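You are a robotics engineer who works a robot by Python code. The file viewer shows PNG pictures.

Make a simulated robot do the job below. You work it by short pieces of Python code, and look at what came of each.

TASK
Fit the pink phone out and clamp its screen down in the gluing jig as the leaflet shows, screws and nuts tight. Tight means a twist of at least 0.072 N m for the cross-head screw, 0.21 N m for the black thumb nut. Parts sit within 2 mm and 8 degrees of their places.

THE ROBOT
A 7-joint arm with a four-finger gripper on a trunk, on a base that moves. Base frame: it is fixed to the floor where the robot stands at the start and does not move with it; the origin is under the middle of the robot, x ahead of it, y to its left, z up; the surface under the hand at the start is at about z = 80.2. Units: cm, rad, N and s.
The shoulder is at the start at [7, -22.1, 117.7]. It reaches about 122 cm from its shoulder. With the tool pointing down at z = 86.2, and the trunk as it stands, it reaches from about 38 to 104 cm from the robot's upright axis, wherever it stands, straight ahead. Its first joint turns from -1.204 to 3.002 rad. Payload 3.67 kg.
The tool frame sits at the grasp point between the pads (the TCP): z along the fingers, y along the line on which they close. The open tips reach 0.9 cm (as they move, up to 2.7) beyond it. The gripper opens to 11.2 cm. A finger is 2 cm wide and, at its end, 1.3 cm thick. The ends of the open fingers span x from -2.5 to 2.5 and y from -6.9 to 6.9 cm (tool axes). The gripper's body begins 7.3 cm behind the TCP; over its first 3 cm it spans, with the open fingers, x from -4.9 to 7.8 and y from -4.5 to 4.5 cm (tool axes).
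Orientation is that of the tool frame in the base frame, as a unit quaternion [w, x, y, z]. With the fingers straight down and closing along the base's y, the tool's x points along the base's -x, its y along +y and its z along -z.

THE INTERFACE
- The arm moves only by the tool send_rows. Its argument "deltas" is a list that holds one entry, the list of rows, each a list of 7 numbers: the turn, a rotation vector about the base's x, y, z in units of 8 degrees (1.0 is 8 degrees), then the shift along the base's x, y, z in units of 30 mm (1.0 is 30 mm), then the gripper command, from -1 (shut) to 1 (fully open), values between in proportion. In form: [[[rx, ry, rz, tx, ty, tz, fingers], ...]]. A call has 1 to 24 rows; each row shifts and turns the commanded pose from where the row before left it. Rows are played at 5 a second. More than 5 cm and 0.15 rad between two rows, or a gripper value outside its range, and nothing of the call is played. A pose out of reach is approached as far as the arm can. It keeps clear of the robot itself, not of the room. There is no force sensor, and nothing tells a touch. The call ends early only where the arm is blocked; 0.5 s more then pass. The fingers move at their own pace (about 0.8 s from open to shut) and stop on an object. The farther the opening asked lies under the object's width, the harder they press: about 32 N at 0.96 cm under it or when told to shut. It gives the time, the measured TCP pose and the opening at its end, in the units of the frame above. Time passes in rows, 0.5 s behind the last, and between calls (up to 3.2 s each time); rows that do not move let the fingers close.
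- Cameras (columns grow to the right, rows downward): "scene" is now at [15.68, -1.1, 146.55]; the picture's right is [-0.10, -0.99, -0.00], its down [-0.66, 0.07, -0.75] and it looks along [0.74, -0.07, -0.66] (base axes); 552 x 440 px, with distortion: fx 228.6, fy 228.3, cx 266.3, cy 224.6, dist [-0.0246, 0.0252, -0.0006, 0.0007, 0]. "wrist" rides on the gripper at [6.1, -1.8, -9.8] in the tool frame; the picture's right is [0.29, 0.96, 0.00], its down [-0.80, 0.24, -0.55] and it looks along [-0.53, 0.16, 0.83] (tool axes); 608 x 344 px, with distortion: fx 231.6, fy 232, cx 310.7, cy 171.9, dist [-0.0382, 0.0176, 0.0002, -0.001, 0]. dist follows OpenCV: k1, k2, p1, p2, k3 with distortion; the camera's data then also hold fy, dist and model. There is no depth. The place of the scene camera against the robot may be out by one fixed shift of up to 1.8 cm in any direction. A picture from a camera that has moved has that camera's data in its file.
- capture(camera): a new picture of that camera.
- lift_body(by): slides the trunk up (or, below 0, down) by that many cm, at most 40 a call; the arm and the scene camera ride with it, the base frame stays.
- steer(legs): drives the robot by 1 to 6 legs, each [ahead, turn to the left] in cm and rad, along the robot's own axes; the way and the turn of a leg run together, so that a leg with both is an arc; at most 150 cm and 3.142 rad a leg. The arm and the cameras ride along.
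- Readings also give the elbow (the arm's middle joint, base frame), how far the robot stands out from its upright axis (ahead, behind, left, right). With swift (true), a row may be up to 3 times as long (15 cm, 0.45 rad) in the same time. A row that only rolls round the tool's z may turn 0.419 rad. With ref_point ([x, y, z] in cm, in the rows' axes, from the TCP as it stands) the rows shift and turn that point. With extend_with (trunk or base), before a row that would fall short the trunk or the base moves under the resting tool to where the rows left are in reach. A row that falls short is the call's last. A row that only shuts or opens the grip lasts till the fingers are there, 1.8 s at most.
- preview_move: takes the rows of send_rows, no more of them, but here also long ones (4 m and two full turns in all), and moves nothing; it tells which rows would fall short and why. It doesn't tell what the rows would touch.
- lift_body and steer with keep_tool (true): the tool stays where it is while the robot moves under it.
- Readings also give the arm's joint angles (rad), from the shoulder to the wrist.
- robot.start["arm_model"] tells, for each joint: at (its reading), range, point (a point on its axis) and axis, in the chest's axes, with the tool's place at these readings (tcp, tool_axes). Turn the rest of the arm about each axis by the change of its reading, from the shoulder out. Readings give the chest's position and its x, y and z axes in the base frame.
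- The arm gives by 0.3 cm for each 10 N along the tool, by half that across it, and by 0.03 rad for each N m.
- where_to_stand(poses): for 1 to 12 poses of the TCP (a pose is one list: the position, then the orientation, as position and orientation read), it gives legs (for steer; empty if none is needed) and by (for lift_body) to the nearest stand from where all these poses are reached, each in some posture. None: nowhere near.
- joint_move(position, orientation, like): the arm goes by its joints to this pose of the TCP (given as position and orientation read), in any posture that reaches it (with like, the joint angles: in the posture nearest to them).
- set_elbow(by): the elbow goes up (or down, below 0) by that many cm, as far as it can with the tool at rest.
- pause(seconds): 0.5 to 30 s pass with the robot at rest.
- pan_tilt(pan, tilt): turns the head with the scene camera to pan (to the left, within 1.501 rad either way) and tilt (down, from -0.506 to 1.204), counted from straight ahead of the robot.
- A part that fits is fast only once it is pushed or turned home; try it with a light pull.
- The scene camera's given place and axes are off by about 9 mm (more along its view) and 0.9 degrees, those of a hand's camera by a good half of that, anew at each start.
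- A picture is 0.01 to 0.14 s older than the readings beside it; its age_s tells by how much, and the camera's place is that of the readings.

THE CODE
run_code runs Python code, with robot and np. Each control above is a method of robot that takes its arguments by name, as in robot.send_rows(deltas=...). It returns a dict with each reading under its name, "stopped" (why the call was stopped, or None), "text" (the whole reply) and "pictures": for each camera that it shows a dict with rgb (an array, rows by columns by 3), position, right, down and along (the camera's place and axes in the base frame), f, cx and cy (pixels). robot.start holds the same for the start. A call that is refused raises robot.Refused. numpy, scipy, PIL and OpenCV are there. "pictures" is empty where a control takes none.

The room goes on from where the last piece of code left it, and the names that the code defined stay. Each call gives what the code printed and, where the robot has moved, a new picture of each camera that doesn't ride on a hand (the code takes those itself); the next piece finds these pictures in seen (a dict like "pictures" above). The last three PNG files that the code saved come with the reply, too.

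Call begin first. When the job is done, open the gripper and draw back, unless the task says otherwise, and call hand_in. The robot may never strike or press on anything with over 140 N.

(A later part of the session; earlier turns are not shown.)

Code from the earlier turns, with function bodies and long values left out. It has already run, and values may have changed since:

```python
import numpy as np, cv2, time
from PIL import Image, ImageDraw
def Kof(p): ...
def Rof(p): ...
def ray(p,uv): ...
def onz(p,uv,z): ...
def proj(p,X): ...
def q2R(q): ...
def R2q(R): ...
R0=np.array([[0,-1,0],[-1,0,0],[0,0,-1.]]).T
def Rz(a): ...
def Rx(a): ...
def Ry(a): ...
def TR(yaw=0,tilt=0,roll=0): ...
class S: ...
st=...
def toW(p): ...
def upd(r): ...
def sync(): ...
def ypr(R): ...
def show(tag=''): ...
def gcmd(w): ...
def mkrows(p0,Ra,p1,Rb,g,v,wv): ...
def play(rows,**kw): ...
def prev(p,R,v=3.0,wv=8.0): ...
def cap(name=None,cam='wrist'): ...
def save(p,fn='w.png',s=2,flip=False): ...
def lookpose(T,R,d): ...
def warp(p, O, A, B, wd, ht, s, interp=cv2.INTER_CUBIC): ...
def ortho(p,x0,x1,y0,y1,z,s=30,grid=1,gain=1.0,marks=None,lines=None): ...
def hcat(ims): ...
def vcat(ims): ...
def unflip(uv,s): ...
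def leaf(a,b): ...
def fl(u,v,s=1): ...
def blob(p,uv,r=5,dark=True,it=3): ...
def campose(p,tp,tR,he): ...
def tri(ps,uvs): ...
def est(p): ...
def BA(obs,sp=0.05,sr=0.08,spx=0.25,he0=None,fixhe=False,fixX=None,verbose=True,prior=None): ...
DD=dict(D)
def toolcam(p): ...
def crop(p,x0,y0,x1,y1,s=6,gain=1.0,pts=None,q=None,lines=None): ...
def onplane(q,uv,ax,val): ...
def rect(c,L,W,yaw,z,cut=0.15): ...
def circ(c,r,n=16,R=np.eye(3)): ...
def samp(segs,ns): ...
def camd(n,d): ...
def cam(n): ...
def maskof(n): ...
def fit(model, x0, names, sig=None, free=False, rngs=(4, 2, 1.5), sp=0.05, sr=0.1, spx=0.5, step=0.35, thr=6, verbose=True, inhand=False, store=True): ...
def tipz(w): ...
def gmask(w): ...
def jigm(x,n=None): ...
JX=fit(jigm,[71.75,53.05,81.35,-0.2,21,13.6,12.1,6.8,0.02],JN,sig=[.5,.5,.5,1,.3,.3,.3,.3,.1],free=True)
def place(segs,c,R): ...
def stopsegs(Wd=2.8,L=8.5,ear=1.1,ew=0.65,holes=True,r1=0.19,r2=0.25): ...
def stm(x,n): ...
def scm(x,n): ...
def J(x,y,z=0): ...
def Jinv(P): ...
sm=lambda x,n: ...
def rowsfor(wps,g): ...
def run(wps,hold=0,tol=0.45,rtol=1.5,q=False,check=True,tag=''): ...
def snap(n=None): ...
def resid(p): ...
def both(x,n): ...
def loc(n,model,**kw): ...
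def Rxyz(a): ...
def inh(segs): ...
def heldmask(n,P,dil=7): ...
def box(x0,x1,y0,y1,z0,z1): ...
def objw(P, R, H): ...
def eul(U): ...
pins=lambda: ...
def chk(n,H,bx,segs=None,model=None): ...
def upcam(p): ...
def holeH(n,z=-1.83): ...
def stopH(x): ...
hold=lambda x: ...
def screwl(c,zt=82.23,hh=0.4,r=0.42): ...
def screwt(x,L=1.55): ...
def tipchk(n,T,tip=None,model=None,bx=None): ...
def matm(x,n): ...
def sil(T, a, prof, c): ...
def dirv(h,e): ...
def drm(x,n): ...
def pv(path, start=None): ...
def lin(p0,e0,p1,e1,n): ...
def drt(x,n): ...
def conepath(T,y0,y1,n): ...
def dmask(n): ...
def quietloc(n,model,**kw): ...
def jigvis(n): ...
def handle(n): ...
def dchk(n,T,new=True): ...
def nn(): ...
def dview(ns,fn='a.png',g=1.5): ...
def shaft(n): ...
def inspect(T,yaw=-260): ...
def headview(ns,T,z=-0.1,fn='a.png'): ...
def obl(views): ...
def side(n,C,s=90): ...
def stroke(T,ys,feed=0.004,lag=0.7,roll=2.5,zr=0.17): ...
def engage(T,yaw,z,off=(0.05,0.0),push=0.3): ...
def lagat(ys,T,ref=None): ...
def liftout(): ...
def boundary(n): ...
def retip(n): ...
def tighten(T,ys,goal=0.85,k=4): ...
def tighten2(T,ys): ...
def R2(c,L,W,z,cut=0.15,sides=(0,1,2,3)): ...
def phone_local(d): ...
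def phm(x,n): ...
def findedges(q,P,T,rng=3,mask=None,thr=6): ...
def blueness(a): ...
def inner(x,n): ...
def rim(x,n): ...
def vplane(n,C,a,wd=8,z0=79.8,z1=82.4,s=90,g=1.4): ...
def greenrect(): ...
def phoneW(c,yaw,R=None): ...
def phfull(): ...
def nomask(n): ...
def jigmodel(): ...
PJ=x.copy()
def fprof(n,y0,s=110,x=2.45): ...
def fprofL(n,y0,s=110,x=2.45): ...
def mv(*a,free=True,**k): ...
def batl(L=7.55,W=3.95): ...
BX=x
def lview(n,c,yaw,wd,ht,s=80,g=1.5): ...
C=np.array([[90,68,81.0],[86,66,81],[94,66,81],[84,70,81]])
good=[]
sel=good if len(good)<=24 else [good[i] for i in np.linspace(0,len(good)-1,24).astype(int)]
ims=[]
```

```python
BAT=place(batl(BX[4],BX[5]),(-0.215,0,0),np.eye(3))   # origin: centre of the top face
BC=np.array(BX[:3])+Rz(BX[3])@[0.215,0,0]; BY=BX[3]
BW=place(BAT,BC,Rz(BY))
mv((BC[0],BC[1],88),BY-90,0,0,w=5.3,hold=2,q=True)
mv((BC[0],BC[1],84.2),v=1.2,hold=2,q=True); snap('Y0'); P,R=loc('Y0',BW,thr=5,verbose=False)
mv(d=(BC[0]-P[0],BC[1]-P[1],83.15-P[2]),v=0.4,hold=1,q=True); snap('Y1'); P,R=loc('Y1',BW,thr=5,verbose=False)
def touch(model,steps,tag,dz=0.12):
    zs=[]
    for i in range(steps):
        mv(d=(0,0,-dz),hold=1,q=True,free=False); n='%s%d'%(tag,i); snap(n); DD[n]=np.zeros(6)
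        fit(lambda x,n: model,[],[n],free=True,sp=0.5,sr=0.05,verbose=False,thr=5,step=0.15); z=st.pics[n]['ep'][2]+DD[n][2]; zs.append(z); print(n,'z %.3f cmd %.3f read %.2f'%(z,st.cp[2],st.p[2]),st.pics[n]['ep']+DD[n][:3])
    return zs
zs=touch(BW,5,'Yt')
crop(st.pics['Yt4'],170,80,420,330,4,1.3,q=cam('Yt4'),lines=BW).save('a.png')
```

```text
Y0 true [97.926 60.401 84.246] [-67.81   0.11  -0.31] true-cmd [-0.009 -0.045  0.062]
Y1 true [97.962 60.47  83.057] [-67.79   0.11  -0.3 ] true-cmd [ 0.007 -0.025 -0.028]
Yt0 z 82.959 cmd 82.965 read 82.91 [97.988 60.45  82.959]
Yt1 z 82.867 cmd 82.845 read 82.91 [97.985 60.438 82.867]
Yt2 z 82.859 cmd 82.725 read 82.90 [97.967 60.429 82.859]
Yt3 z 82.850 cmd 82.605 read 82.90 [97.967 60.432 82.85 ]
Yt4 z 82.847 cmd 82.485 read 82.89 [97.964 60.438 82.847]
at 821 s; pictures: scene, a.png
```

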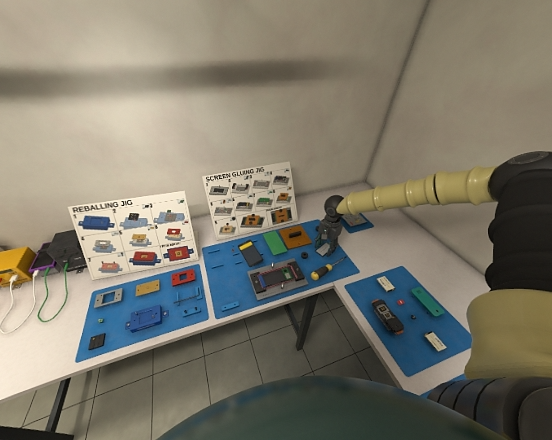

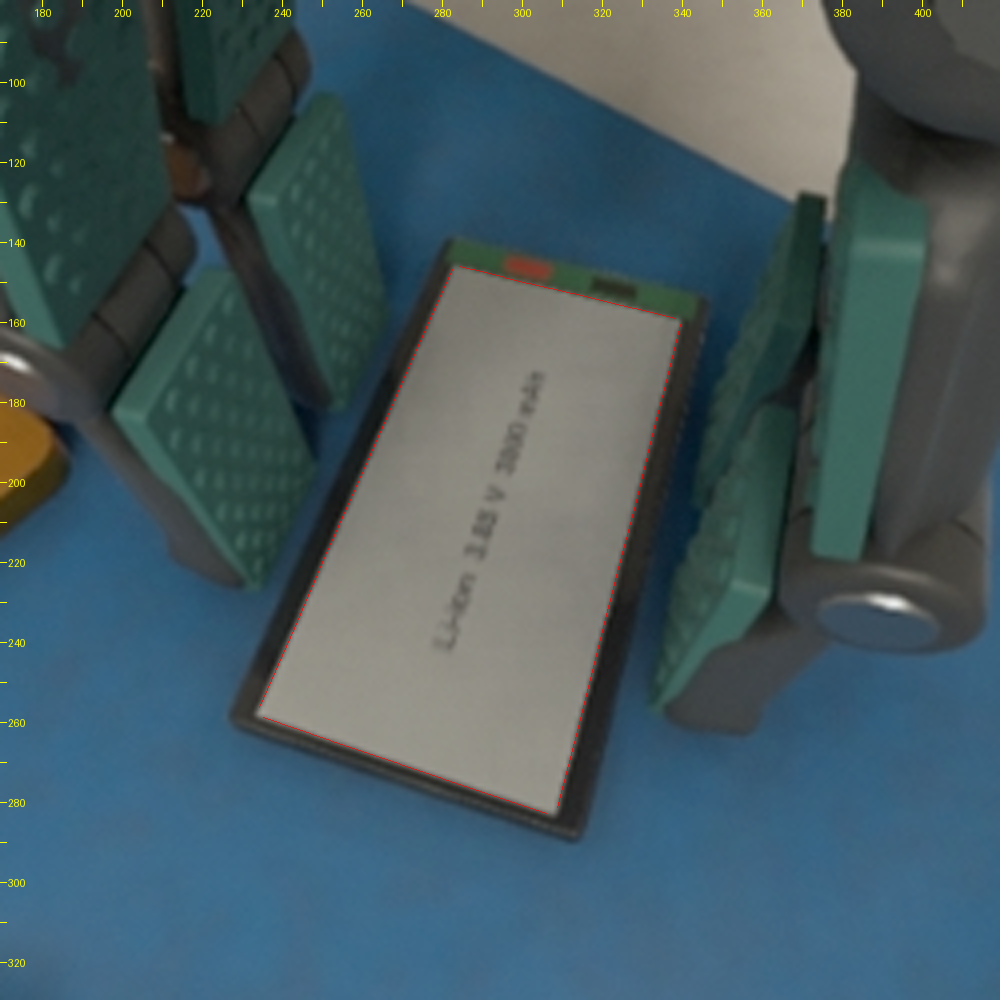

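```python
mv(d=(0,0,83.02-st.cp[2]),v=0.3,hold=1,q=True,free=False)
mv(w=4.8,hold=2,q=True,free=False)
mv(w=3.8,hold=3,free=False); snap('Y2')
mv(d=(0,0,1),v=0.3,q=True,free=False); snap('Y3'); mv(d=(0,0,4.5),v=1.2,hold=1); snap('Y4')
BATU=place(BAT,(0,0,0),Rz(90))  # long axis along +y of the upright hand frame
for n in ('Y2','Y4'):
    nomask(n); H=fit(inh(BATU),[0,0,-2.4,0,0,0],[n],sig=[.3,.3,.1,1,2,2],inhand=True,thr=5,step=0.15)
hcat([crop(st.pics[n],190,100,400,320,3.6,1.3,q=toolcam(st.pics[n]),lines=inh(BATU)(H,0)) for n in ('Y2','Y4')]).save('a.png')
```

```text
p [98.131 60.439 82.97 ] err [ 0.177 -0.056 -0.05 ] ypr [-67.8   0.   -0.1] rerr [-0.09 -0.07  0.17] w 4.61 j [ 1.74  1.06  0.8   1.65  1.62  0.95 -1.42] t 824.3 
 p [98.045 60.444 88.47 ] err [ 0.091 -0.05  -0.05 ] ypr [-67.8   0.   -0.1] rerr [-0.09 -0.07  0.17] w 4.61 j [ 1.82  1.1   0.8   1.69  1.63  1.02 -1.42] t 826.7 
fit [-0.013 -0.053 -2.375  0.038 -0.146  0.14 ] sd [0.004 0.007 0.02  0.079 0.234 0.506]
   Y2 n 144 med 0.04 
fit [-0.014 -0.054 -2.374  0.037 -0.161  0.095] sd [0.004 0.007 0.02  0.079 0.234 0.506]
   Y4 n 144 med 0.04
at 827 s; pictures: scene, a.png
```

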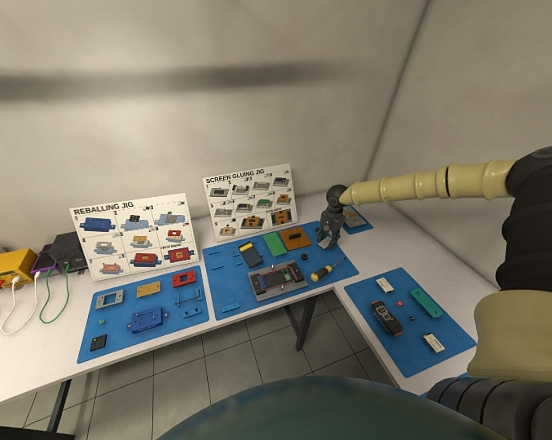

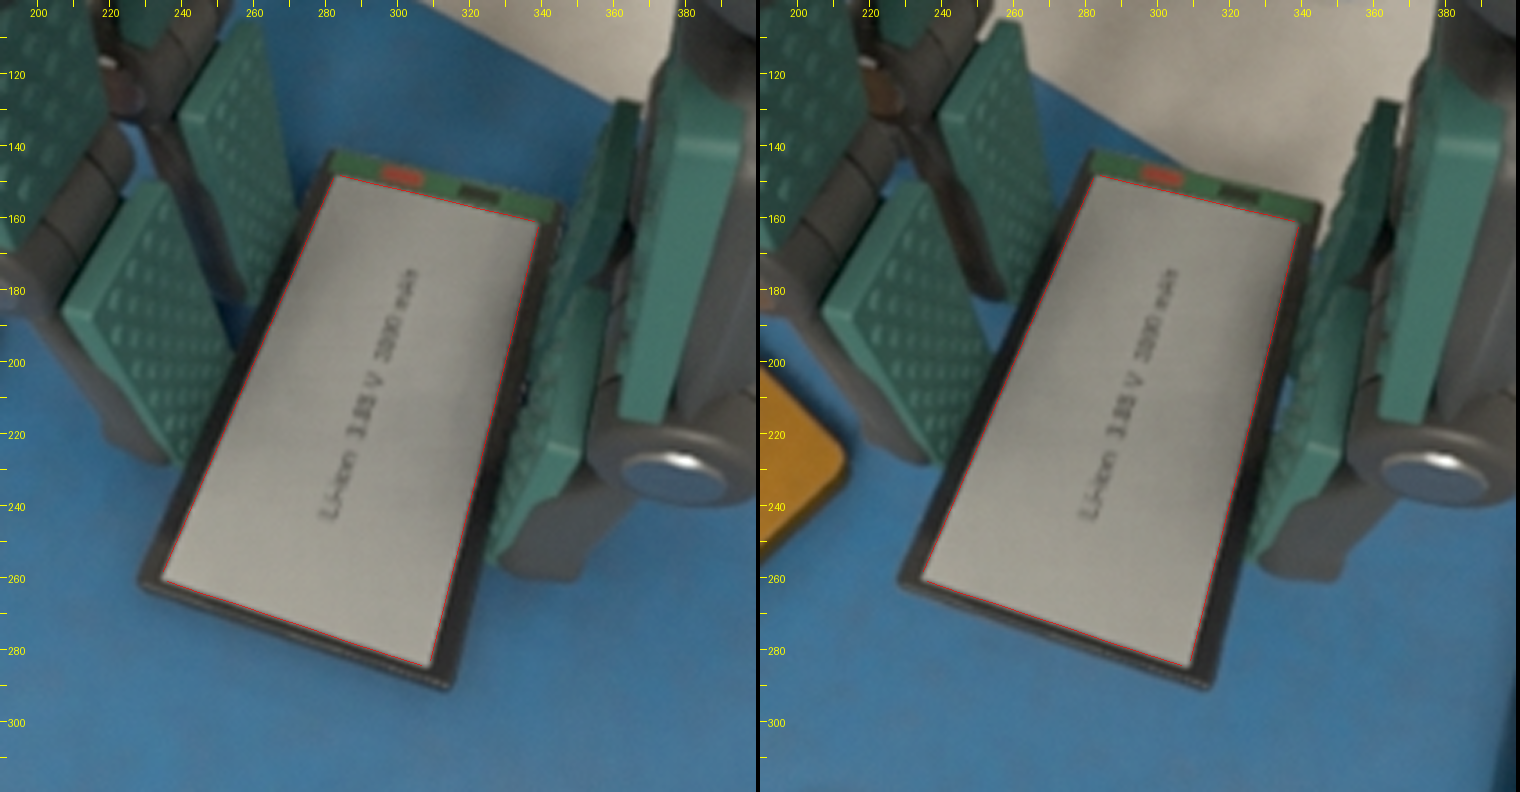

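```python
UN=['U%d'%i for i in range(7)]
def PL(x,y,z): return PJ[:3]+Rz(PJ[3]+90)@np.array([x,y,z])   # phone frame, x toward the green end, z from the rim top
def bay(x,n):
    c=(st.pics[n]['position']-PJ[:3])
    S=[[PL(x[2],-2.5,x[1]),PL(x[2],2.5,x[1])] if c[0]<x[2] else [PL(x[0],-2,x[1]),PL(x[0],2,x[1])]]
    S+=[[PL(3.2,x[3],x[1]),PL(5.2,x[3],x[1])] if c[1]<0 else [PL(3.2,x[4],x[1]),PL(5.2,x[4],x[1])]]
    return S
def grn(a): return 400*(a[...,1]-(a[...,0]+a[...,2])/2)/(a.sum(2)+20)
fit(bay,[2.9,-0.2,5.5,2.85,-2.85],UN,thr=4,step=0.15,sig=[.3,.03,.3,.3,.3])
vcat([lview(n,PL(-1.4,0,z),PJ[3]+90,11,7,s=70,g=1.7) for n,z in (('U3',-0.25),('U0',-0.25))]).save('b.png')
PHJ=phoneW(PJ[:3],PJ[3]); JP=jigmodel()+PHJ
BB=box(-2.3,2.3,-4.2,4.2,-2.8,-2.35); REFB=R0.T@H[:3]
BT=PL(-1.41,0,0)
mv(BT+[0,0,4],PJ[3],0,0,ref=REFB,q=True)
mv(BT+[0,0,0.85],ref=REFB,v=1,hold=2)
c,e=chk('Y5',H,BB,model=JP); print(Jinv(BT))
crop(st.pics['Y5'],130,60,470,344,3.5,1.4,q=cam('Y5'),lines=JP).save('a.png')
```

```text
fit [ 2.939 -0.112  5.39   2.8   -2.78 ] sd [0.009 0.014 0.005 0.007 0.012]
   U0 n 43 med 0.12 
   U1 n 46 med 0.05 
   U2 n 39 med 0.25 
   U3 n 8 med 0.07 
   U4 n 39 med 0.20 
   U5 n 46 med 0.14 
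   U6 n 46 med 0.11 
 p [70.441 53.017 85.38 ] err [-0.043  0.007 -0.05 ] ypr [-90.    0.2  -0.1] rerr [-0.05 -0.15  0.13] w 4.61 j [ 1.7   0.79  0.86  1.98  1.4   0.97 -0.36] t 830.6 
Y5 true [70.403 53.009 85.256] [-90.03   0.15  -0.04] true-cmd [-0.072 -0.002 -0.164]
   obj [-1.466 -0.013  1.567] [-89.8   -0.01   0.06]
[-1.391 -0.011  0.892]
at 831 s; pictures: scene, b.png, a.png
```

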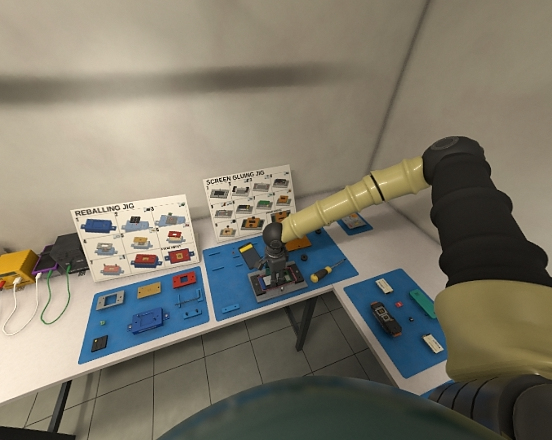

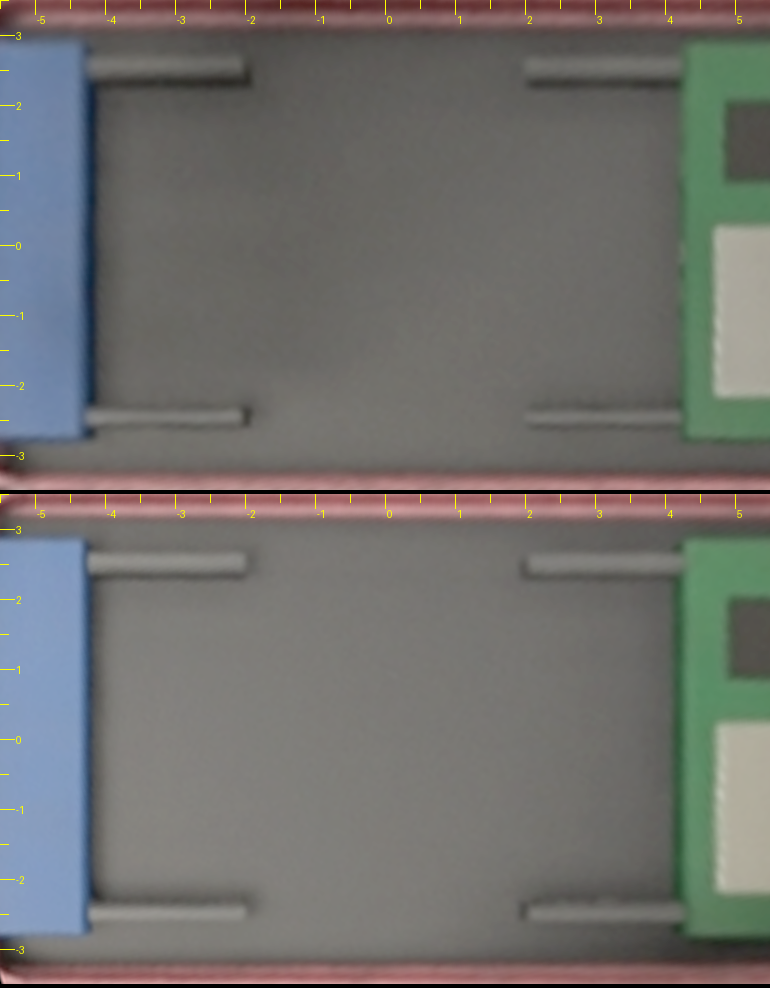

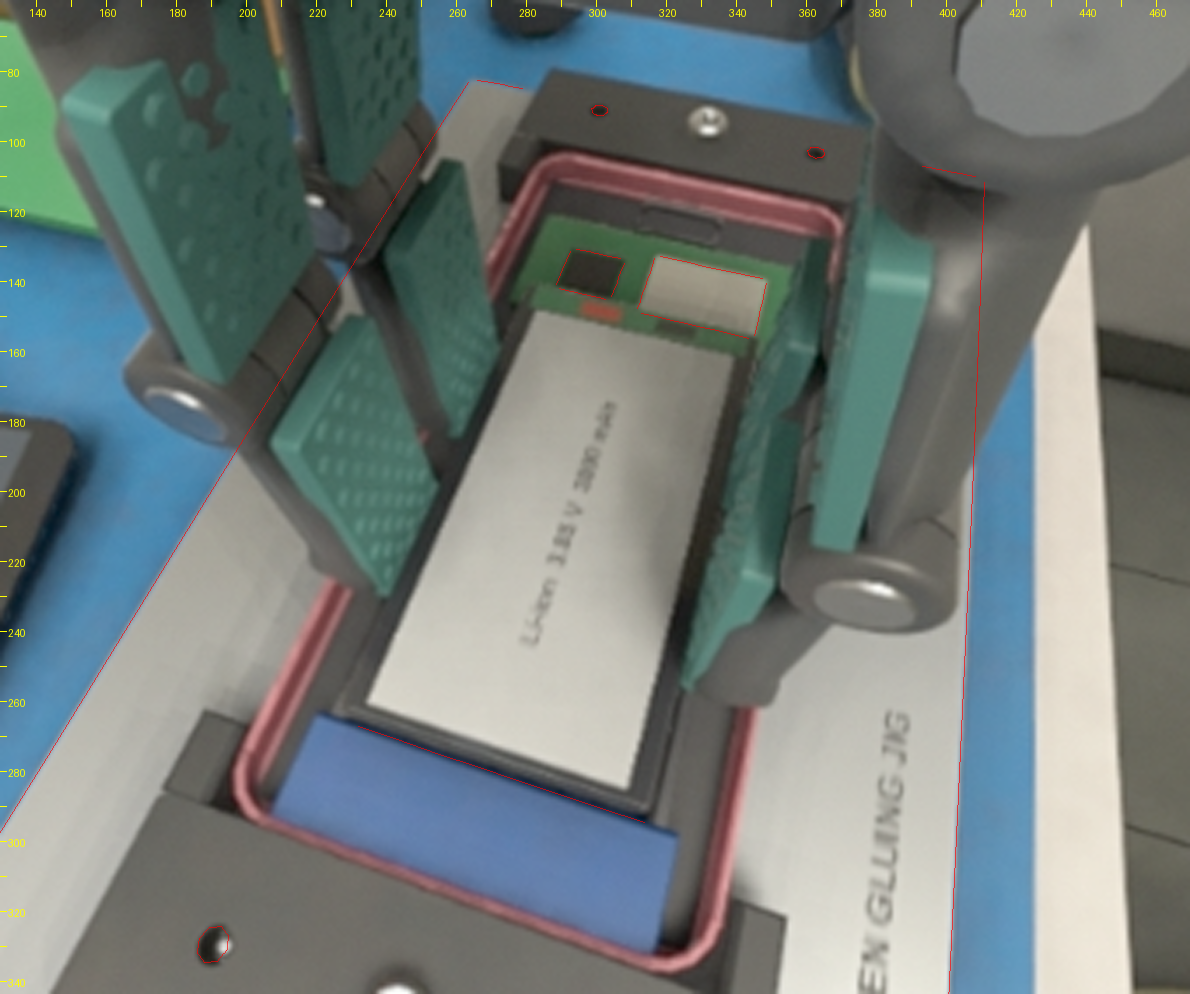

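```python
tx,ty=-1.385,0.01
mv(d=(tx-c[0],ty-c[1],1.3-c[2]),yaw=st.e[0]-0.1,v=0.2,hold=1,q=True,free=False); c,e=chk('Y6',H,BB,model=JP)
mv(d=((tx-c[0])*.7,(ty-c[1])*.7,-0.18),v=0.15,hold=1,q=True,free=False); c,e=chk('Y7',H,BB,model=JP)
for i in range(8,11):
    z0=c[2]; mv(d=(0,0,-0.13),v=0.15,hold=1,q=True,free=False); c,e=chk('Y%d'%i,H,BB,model=JP)
    if z0-c[2]<0.05: break
n='Y%d'%i; nomask(n); fit(inh(BATU),H,[n],sig=[.3,.3,.1,1,2,2],inhand=True,thr=5,step=0.15)
crop(st.pics[n],130,60,470,344,3.5,1.4).save('a.png')
```

```text
Y6 true [70.532 53.072 85.107] [-89.98   0.04  -0.03] true-cmd [-0.024  0.038 -0.045]
   obj [-1.342  0.05   1.419] [-89.75  -0.12   0.06]
Y7 true [70.488 52.987 84.898] [-90.03   0.14  -0.03] true-cmd [-0.038 -0.019 -0.075]
   obj [-1.381 -0.035  1.21 ] [-89.79  -0.02   0.07]
Y8 true [70.514 53.014 84.854] [-90.02   0.1   -0.06] true-cmd [-0.012  0.008  0.012]
   obj [-1.357 -0.009  1.166] [-89.79  -0.06   0.04]
fit [-0.013 -0.053 -2.375  0.038 -0.192  0.147] sd [0.004 0.006 0.02  0.079 0.234 0.504]
   Y8 n 144 med 0.04
at 833 s; pictures: scene, a.png
```

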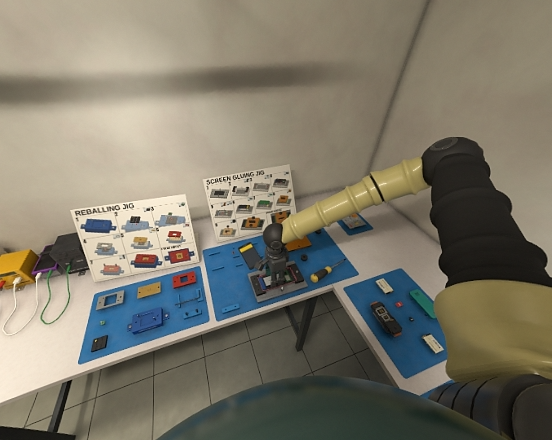

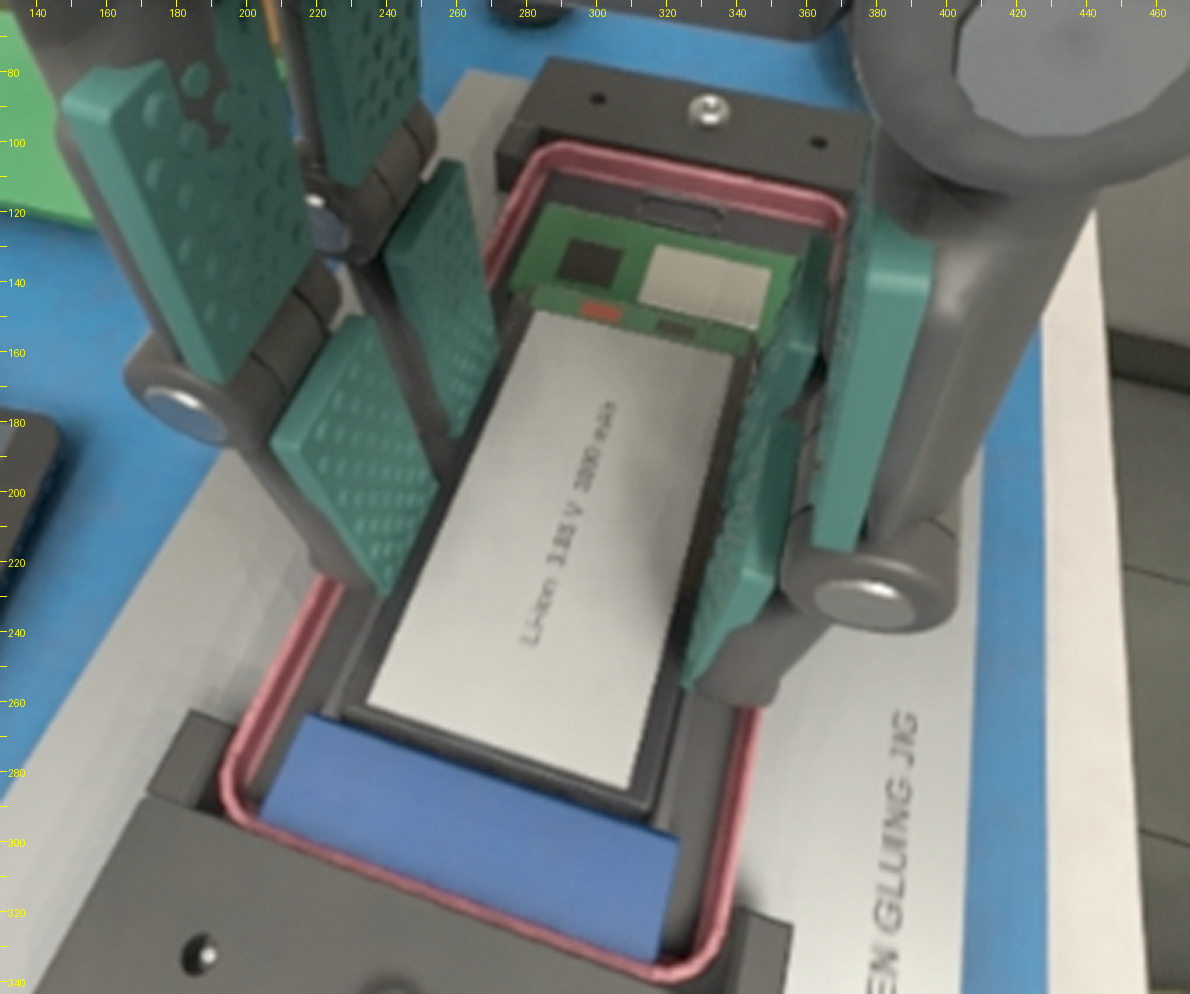

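```python
mv(d=(-0.015,0.01,0.1),hold=1,q=True,free=False)
mv(w=5.0,hold=4,q=True,free=False); snap('Y11')
mv(d=(0,0,3),v=0.7,q=True); mv(w=9,hold=2,q=True); snap('Y12')
mv((71,52,88),-30,-10,hold=2,q=True); snap('Y13')
x=fit(lambda x,n: JP+place(BAT,x[:3],Rxyz(x[3:])),list(J(-1.385,0,0.72))+[JX[3],0,0],['Y12','Y13'],free=True,sp=.1,sr=.15,thr=4,step=0.25,sig=[.3,.3,.3,1,2,2]); print(Jinv(x[:3])); BJ=x
hcat([crop(st.pics[n],170,80,430,330,3,1.4) for n in ('Y11','Y13')]).save('a.png')
```

```text
fit [70.438 53.016 82.085 -0.243 -0.163  0.318] sd [0.008 0.007 0.02  0.108 0.436 0.293]
   Y12 n 252 med 0.06 [-0.053  0.021 -0.05   0.147  0.088 -0.023]
   Y13 n 219 med 0.08 [ 0.089  0.027 -0.072  0.039 -0.027  0.085]
[-1.383 -0.018  0.771]
at 840 s; pictures: scene, a.png
```

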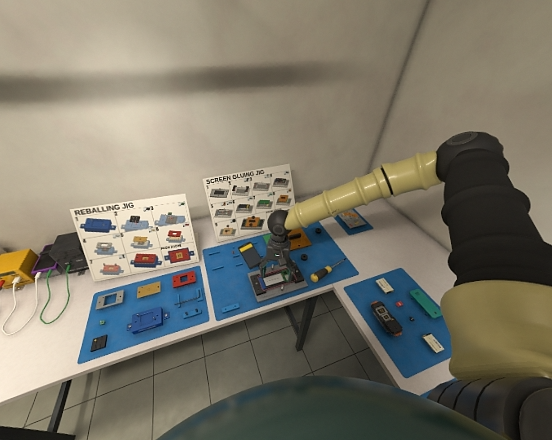

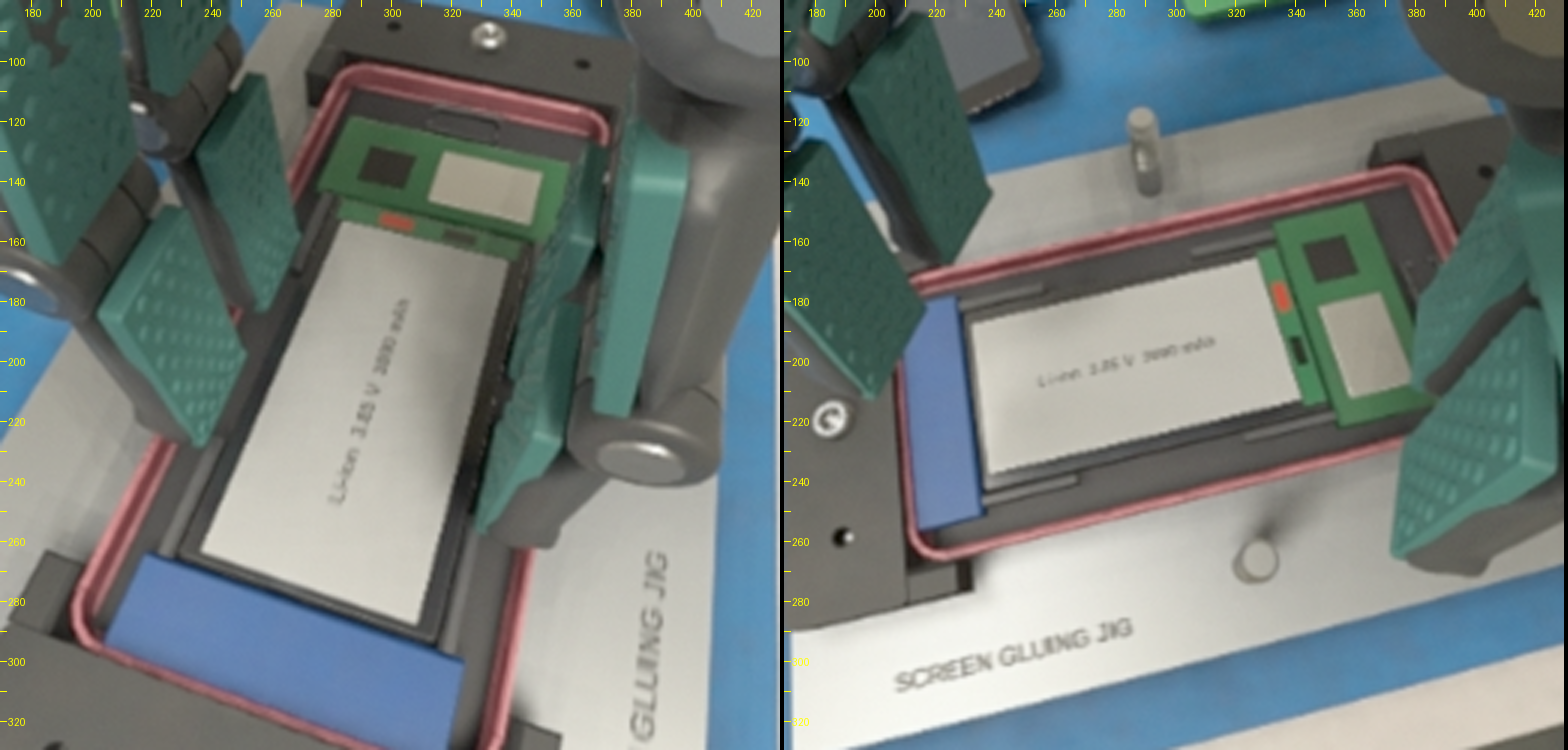

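```python
import subprocess
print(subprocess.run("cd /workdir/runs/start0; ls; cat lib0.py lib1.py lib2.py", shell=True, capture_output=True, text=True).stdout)
```

```text
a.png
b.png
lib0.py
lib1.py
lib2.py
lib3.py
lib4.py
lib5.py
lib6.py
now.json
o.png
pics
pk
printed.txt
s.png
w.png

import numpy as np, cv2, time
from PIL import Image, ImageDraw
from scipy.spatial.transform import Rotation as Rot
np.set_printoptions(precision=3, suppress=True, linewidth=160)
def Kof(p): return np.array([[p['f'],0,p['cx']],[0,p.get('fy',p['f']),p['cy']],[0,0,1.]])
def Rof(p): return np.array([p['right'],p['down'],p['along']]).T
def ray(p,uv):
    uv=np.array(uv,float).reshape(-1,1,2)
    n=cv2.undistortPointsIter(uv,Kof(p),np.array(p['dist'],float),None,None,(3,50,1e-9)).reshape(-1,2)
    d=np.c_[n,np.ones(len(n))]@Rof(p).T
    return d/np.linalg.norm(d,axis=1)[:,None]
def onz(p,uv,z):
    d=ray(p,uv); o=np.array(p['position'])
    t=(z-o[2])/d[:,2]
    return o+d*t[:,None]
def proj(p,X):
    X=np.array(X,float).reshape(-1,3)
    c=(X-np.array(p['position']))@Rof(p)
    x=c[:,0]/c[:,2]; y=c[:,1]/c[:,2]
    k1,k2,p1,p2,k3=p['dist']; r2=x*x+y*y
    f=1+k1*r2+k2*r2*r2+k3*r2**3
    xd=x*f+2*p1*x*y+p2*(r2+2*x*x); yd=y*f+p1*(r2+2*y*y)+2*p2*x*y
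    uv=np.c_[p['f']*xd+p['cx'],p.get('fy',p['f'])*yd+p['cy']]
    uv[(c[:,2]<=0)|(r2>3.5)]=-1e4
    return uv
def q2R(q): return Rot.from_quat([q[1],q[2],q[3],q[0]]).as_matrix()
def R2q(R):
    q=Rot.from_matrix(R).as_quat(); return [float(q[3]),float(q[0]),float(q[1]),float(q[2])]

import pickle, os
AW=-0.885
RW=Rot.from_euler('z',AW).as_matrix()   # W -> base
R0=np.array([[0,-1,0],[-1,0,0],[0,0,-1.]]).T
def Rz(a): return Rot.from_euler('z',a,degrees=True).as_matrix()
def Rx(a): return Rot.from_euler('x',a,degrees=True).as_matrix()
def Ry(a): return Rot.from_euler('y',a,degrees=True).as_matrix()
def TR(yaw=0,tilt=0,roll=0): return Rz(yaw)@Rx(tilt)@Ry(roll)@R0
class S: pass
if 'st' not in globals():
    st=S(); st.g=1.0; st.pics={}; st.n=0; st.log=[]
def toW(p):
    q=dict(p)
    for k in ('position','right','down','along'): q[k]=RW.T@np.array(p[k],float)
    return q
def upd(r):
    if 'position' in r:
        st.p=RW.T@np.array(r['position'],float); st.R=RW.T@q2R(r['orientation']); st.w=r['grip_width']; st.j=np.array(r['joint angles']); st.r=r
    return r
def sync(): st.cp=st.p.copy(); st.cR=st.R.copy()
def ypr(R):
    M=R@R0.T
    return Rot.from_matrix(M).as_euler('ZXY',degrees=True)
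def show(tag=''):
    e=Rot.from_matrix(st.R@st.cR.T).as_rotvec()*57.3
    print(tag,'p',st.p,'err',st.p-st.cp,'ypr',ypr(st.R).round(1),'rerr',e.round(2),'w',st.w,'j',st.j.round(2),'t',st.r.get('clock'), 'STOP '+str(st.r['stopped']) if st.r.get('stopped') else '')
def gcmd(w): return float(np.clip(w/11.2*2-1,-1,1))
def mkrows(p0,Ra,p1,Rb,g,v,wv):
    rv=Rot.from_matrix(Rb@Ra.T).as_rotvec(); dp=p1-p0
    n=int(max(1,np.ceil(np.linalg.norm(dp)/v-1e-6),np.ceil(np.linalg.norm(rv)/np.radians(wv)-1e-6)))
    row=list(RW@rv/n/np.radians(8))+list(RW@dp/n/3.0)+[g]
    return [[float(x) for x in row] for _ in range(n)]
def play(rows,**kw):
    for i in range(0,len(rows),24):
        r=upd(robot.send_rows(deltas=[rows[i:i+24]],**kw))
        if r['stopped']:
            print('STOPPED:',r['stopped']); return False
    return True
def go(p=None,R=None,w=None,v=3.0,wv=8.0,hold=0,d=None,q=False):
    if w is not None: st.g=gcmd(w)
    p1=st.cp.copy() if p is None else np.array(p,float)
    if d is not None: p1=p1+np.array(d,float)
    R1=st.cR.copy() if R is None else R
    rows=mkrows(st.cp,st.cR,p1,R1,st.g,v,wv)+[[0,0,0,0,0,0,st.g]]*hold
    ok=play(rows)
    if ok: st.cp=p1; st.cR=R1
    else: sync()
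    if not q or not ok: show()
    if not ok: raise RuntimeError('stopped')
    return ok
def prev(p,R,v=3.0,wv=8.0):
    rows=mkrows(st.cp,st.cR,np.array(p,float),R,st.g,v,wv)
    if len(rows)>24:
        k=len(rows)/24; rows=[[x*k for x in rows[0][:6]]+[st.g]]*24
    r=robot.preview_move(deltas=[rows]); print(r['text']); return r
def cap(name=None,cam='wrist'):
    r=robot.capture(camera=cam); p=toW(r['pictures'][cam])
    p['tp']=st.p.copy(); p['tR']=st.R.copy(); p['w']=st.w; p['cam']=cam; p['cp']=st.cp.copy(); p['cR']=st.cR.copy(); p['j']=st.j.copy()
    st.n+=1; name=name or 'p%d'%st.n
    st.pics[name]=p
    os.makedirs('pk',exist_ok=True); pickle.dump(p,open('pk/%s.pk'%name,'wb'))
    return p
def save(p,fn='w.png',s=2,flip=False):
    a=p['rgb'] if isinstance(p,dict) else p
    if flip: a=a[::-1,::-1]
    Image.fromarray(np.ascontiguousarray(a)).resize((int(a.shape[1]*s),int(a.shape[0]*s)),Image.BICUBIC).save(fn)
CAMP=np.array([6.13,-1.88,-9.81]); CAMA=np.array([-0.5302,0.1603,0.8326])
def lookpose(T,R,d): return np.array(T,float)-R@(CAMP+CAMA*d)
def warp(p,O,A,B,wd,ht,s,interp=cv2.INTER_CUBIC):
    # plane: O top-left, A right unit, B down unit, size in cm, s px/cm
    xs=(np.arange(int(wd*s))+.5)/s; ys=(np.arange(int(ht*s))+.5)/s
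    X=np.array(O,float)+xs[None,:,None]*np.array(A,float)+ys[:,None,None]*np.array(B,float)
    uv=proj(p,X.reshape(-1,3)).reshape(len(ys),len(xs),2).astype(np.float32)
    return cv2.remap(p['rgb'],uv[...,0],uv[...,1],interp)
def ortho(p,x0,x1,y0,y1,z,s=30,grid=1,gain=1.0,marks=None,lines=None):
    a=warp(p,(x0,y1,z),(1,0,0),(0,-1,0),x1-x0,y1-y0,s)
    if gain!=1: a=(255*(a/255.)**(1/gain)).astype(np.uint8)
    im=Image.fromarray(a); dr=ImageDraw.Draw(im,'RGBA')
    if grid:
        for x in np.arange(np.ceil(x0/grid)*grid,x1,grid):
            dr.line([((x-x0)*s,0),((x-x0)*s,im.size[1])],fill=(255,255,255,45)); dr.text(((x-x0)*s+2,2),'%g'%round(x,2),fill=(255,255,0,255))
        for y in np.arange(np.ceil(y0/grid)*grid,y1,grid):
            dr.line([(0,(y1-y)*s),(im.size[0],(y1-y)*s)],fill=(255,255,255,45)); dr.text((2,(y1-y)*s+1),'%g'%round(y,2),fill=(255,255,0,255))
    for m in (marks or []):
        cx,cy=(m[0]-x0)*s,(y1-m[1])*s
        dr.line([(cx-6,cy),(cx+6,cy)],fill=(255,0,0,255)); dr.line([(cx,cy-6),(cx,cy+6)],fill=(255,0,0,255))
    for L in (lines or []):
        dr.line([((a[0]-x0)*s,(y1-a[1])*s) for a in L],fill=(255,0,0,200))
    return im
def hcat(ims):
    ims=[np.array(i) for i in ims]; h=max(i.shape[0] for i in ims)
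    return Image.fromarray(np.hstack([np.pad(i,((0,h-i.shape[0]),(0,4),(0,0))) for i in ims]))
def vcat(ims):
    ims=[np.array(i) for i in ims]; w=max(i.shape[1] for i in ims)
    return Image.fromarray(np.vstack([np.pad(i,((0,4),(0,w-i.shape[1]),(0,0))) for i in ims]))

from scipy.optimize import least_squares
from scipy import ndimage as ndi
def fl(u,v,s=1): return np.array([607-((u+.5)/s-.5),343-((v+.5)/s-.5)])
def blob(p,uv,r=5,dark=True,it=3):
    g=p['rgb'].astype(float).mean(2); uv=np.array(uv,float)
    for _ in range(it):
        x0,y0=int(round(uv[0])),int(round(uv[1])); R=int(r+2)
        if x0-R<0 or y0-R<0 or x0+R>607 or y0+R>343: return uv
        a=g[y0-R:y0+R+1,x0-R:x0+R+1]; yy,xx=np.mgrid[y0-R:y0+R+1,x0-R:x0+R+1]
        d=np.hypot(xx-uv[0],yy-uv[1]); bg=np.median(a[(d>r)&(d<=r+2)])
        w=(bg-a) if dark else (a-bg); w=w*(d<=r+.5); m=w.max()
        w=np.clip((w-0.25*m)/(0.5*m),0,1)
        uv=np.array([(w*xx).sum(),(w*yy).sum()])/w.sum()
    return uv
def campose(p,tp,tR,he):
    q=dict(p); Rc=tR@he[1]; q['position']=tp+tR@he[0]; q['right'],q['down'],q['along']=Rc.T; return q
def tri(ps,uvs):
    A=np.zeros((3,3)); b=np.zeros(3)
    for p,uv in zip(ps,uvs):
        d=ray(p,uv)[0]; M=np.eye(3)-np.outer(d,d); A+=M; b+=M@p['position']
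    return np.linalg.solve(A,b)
at 840 s; pictures: none, as the robot has not moved
```

```python
print(subprocess.run("cd /workdir/runs/start0; cat lib3.py lib4.py lib5.py lib6.py; date", shell=True, capture_output=True, text=True).stdout)
```

```text
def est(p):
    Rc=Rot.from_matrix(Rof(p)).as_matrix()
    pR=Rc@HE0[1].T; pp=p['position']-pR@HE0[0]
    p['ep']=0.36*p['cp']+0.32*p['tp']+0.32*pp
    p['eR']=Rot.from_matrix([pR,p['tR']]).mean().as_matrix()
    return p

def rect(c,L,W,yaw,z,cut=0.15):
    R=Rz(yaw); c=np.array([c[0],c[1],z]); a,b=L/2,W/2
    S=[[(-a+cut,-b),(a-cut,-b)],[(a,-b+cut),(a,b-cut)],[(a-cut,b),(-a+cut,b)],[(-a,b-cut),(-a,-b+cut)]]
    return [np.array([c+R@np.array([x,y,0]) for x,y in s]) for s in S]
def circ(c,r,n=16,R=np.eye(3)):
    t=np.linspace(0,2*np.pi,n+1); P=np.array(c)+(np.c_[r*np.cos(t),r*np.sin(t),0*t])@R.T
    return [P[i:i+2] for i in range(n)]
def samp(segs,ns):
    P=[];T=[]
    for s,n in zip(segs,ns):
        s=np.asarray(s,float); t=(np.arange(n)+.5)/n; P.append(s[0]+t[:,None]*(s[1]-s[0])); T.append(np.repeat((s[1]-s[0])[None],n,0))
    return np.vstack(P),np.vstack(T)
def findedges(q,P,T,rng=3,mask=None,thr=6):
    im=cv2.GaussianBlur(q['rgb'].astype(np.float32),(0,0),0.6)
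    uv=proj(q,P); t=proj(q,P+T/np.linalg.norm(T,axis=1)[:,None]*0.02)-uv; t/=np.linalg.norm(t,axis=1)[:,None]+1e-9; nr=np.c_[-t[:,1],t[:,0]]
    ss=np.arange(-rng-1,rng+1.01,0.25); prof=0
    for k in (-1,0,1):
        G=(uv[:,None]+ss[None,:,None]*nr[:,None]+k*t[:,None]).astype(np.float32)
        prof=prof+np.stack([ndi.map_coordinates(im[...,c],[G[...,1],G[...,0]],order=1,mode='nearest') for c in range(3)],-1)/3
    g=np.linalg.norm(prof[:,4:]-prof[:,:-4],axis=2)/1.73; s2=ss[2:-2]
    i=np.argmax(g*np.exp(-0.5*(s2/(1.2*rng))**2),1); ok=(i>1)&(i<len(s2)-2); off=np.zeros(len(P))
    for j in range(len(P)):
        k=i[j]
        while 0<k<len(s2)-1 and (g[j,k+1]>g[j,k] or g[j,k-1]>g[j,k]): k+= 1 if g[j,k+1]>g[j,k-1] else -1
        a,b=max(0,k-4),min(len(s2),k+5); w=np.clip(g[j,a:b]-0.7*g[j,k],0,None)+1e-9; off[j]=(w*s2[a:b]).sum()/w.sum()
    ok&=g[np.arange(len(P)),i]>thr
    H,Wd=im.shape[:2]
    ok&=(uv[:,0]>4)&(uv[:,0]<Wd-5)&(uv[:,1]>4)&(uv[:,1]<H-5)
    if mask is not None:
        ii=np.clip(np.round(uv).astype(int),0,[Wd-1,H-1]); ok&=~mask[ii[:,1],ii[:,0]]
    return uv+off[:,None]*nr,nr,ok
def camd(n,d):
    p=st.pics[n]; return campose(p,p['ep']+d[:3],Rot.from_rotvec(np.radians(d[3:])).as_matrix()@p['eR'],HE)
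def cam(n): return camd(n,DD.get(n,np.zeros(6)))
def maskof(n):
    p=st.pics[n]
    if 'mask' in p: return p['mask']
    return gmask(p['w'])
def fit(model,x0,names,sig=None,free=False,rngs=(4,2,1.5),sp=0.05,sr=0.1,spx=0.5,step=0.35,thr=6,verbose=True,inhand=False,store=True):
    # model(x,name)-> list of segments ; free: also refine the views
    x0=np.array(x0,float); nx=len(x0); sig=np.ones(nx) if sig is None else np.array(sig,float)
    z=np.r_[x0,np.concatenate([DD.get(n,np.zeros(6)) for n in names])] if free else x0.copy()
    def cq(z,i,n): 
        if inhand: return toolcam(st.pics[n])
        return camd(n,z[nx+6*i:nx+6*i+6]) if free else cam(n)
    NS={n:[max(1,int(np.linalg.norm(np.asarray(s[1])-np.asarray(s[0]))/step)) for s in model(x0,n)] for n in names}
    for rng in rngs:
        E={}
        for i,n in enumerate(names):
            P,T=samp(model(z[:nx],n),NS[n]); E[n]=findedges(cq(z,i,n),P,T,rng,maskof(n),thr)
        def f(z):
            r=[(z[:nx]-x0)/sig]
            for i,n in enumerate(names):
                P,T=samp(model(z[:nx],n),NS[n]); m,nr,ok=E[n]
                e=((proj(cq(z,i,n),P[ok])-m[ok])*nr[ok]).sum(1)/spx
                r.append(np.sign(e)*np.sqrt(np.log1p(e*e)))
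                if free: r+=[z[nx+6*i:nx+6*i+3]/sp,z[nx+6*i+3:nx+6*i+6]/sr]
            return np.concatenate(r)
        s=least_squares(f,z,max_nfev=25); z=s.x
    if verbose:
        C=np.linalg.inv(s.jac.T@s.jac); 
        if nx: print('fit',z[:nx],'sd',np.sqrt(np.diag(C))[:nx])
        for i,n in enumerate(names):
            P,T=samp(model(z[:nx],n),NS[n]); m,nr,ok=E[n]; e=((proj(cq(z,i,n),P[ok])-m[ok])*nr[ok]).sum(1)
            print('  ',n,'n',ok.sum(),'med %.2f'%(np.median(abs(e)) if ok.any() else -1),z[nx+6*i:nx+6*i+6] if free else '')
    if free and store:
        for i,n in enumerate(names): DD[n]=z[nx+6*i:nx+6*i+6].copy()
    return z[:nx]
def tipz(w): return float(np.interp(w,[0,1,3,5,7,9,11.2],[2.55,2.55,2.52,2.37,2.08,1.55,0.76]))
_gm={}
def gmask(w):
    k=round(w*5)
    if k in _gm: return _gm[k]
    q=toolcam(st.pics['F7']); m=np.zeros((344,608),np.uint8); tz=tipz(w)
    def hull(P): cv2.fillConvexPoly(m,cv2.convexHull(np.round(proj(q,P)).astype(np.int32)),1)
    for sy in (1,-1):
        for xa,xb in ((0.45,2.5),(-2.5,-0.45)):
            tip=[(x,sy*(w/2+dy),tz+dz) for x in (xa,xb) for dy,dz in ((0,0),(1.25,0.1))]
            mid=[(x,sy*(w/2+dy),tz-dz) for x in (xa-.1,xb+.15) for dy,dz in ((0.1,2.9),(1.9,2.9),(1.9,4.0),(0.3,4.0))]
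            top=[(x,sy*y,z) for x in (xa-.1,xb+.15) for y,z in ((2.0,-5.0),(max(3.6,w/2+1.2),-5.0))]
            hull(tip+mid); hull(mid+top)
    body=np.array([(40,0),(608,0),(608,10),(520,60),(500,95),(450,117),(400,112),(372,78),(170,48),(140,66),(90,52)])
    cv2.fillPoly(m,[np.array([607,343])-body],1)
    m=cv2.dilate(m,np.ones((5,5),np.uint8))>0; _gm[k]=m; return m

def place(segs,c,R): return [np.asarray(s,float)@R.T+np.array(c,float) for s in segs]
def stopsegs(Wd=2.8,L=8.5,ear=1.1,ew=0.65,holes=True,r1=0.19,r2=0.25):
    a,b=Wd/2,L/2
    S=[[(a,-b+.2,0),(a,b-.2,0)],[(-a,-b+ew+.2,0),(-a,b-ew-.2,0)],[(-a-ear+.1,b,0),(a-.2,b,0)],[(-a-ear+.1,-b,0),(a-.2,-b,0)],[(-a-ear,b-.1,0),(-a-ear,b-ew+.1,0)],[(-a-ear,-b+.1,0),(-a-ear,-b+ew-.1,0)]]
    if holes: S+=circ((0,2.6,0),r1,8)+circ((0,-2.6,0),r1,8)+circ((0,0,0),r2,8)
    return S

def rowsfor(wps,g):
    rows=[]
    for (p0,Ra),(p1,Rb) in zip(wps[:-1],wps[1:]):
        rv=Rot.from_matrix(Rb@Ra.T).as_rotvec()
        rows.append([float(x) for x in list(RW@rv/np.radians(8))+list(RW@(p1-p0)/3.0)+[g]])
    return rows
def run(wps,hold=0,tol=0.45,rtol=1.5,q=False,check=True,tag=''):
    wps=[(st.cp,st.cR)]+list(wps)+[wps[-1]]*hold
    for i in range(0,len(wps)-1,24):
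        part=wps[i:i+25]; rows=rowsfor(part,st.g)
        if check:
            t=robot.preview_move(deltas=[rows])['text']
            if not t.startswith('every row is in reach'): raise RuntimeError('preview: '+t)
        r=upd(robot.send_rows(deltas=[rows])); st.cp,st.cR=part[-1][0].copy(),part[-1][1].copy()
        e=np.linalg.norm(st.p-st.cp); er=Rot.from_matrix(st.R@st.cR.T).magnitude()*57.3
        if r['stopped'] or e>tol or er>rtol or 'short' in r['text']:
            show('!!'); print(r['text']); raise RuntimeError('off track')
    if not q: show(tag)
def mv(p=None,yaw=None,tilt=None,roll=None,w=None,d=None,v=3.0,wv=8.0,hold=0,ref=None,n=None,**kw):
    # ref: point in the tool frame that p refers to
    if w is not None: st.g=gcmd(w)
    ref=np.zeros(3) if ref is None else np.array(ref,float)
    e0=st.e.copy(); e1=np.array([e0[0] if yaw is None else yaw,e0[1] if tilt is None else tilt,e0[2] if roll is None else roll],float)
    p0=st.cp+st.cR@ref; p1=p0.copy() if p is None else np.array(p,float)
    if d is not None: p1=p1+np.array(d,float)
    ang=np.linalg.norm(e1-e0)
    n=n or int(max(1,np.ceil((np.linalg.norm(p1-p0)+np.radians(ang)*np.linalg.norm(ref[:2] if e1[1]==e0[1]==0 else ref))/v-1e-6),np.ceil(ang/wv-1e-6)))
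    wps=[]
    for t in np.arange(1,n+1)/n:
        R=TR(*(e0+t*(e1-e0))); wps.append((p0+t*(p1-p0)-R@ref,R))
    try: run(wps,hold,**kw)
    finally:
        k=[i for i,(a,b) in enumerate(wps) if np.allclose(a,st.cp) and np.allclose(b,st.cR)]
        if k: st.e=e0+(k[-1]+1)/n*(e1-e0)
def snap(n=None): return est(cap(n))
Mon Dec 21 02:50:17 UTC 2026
at 840 s; pictures: none, as the robot has not moved
```

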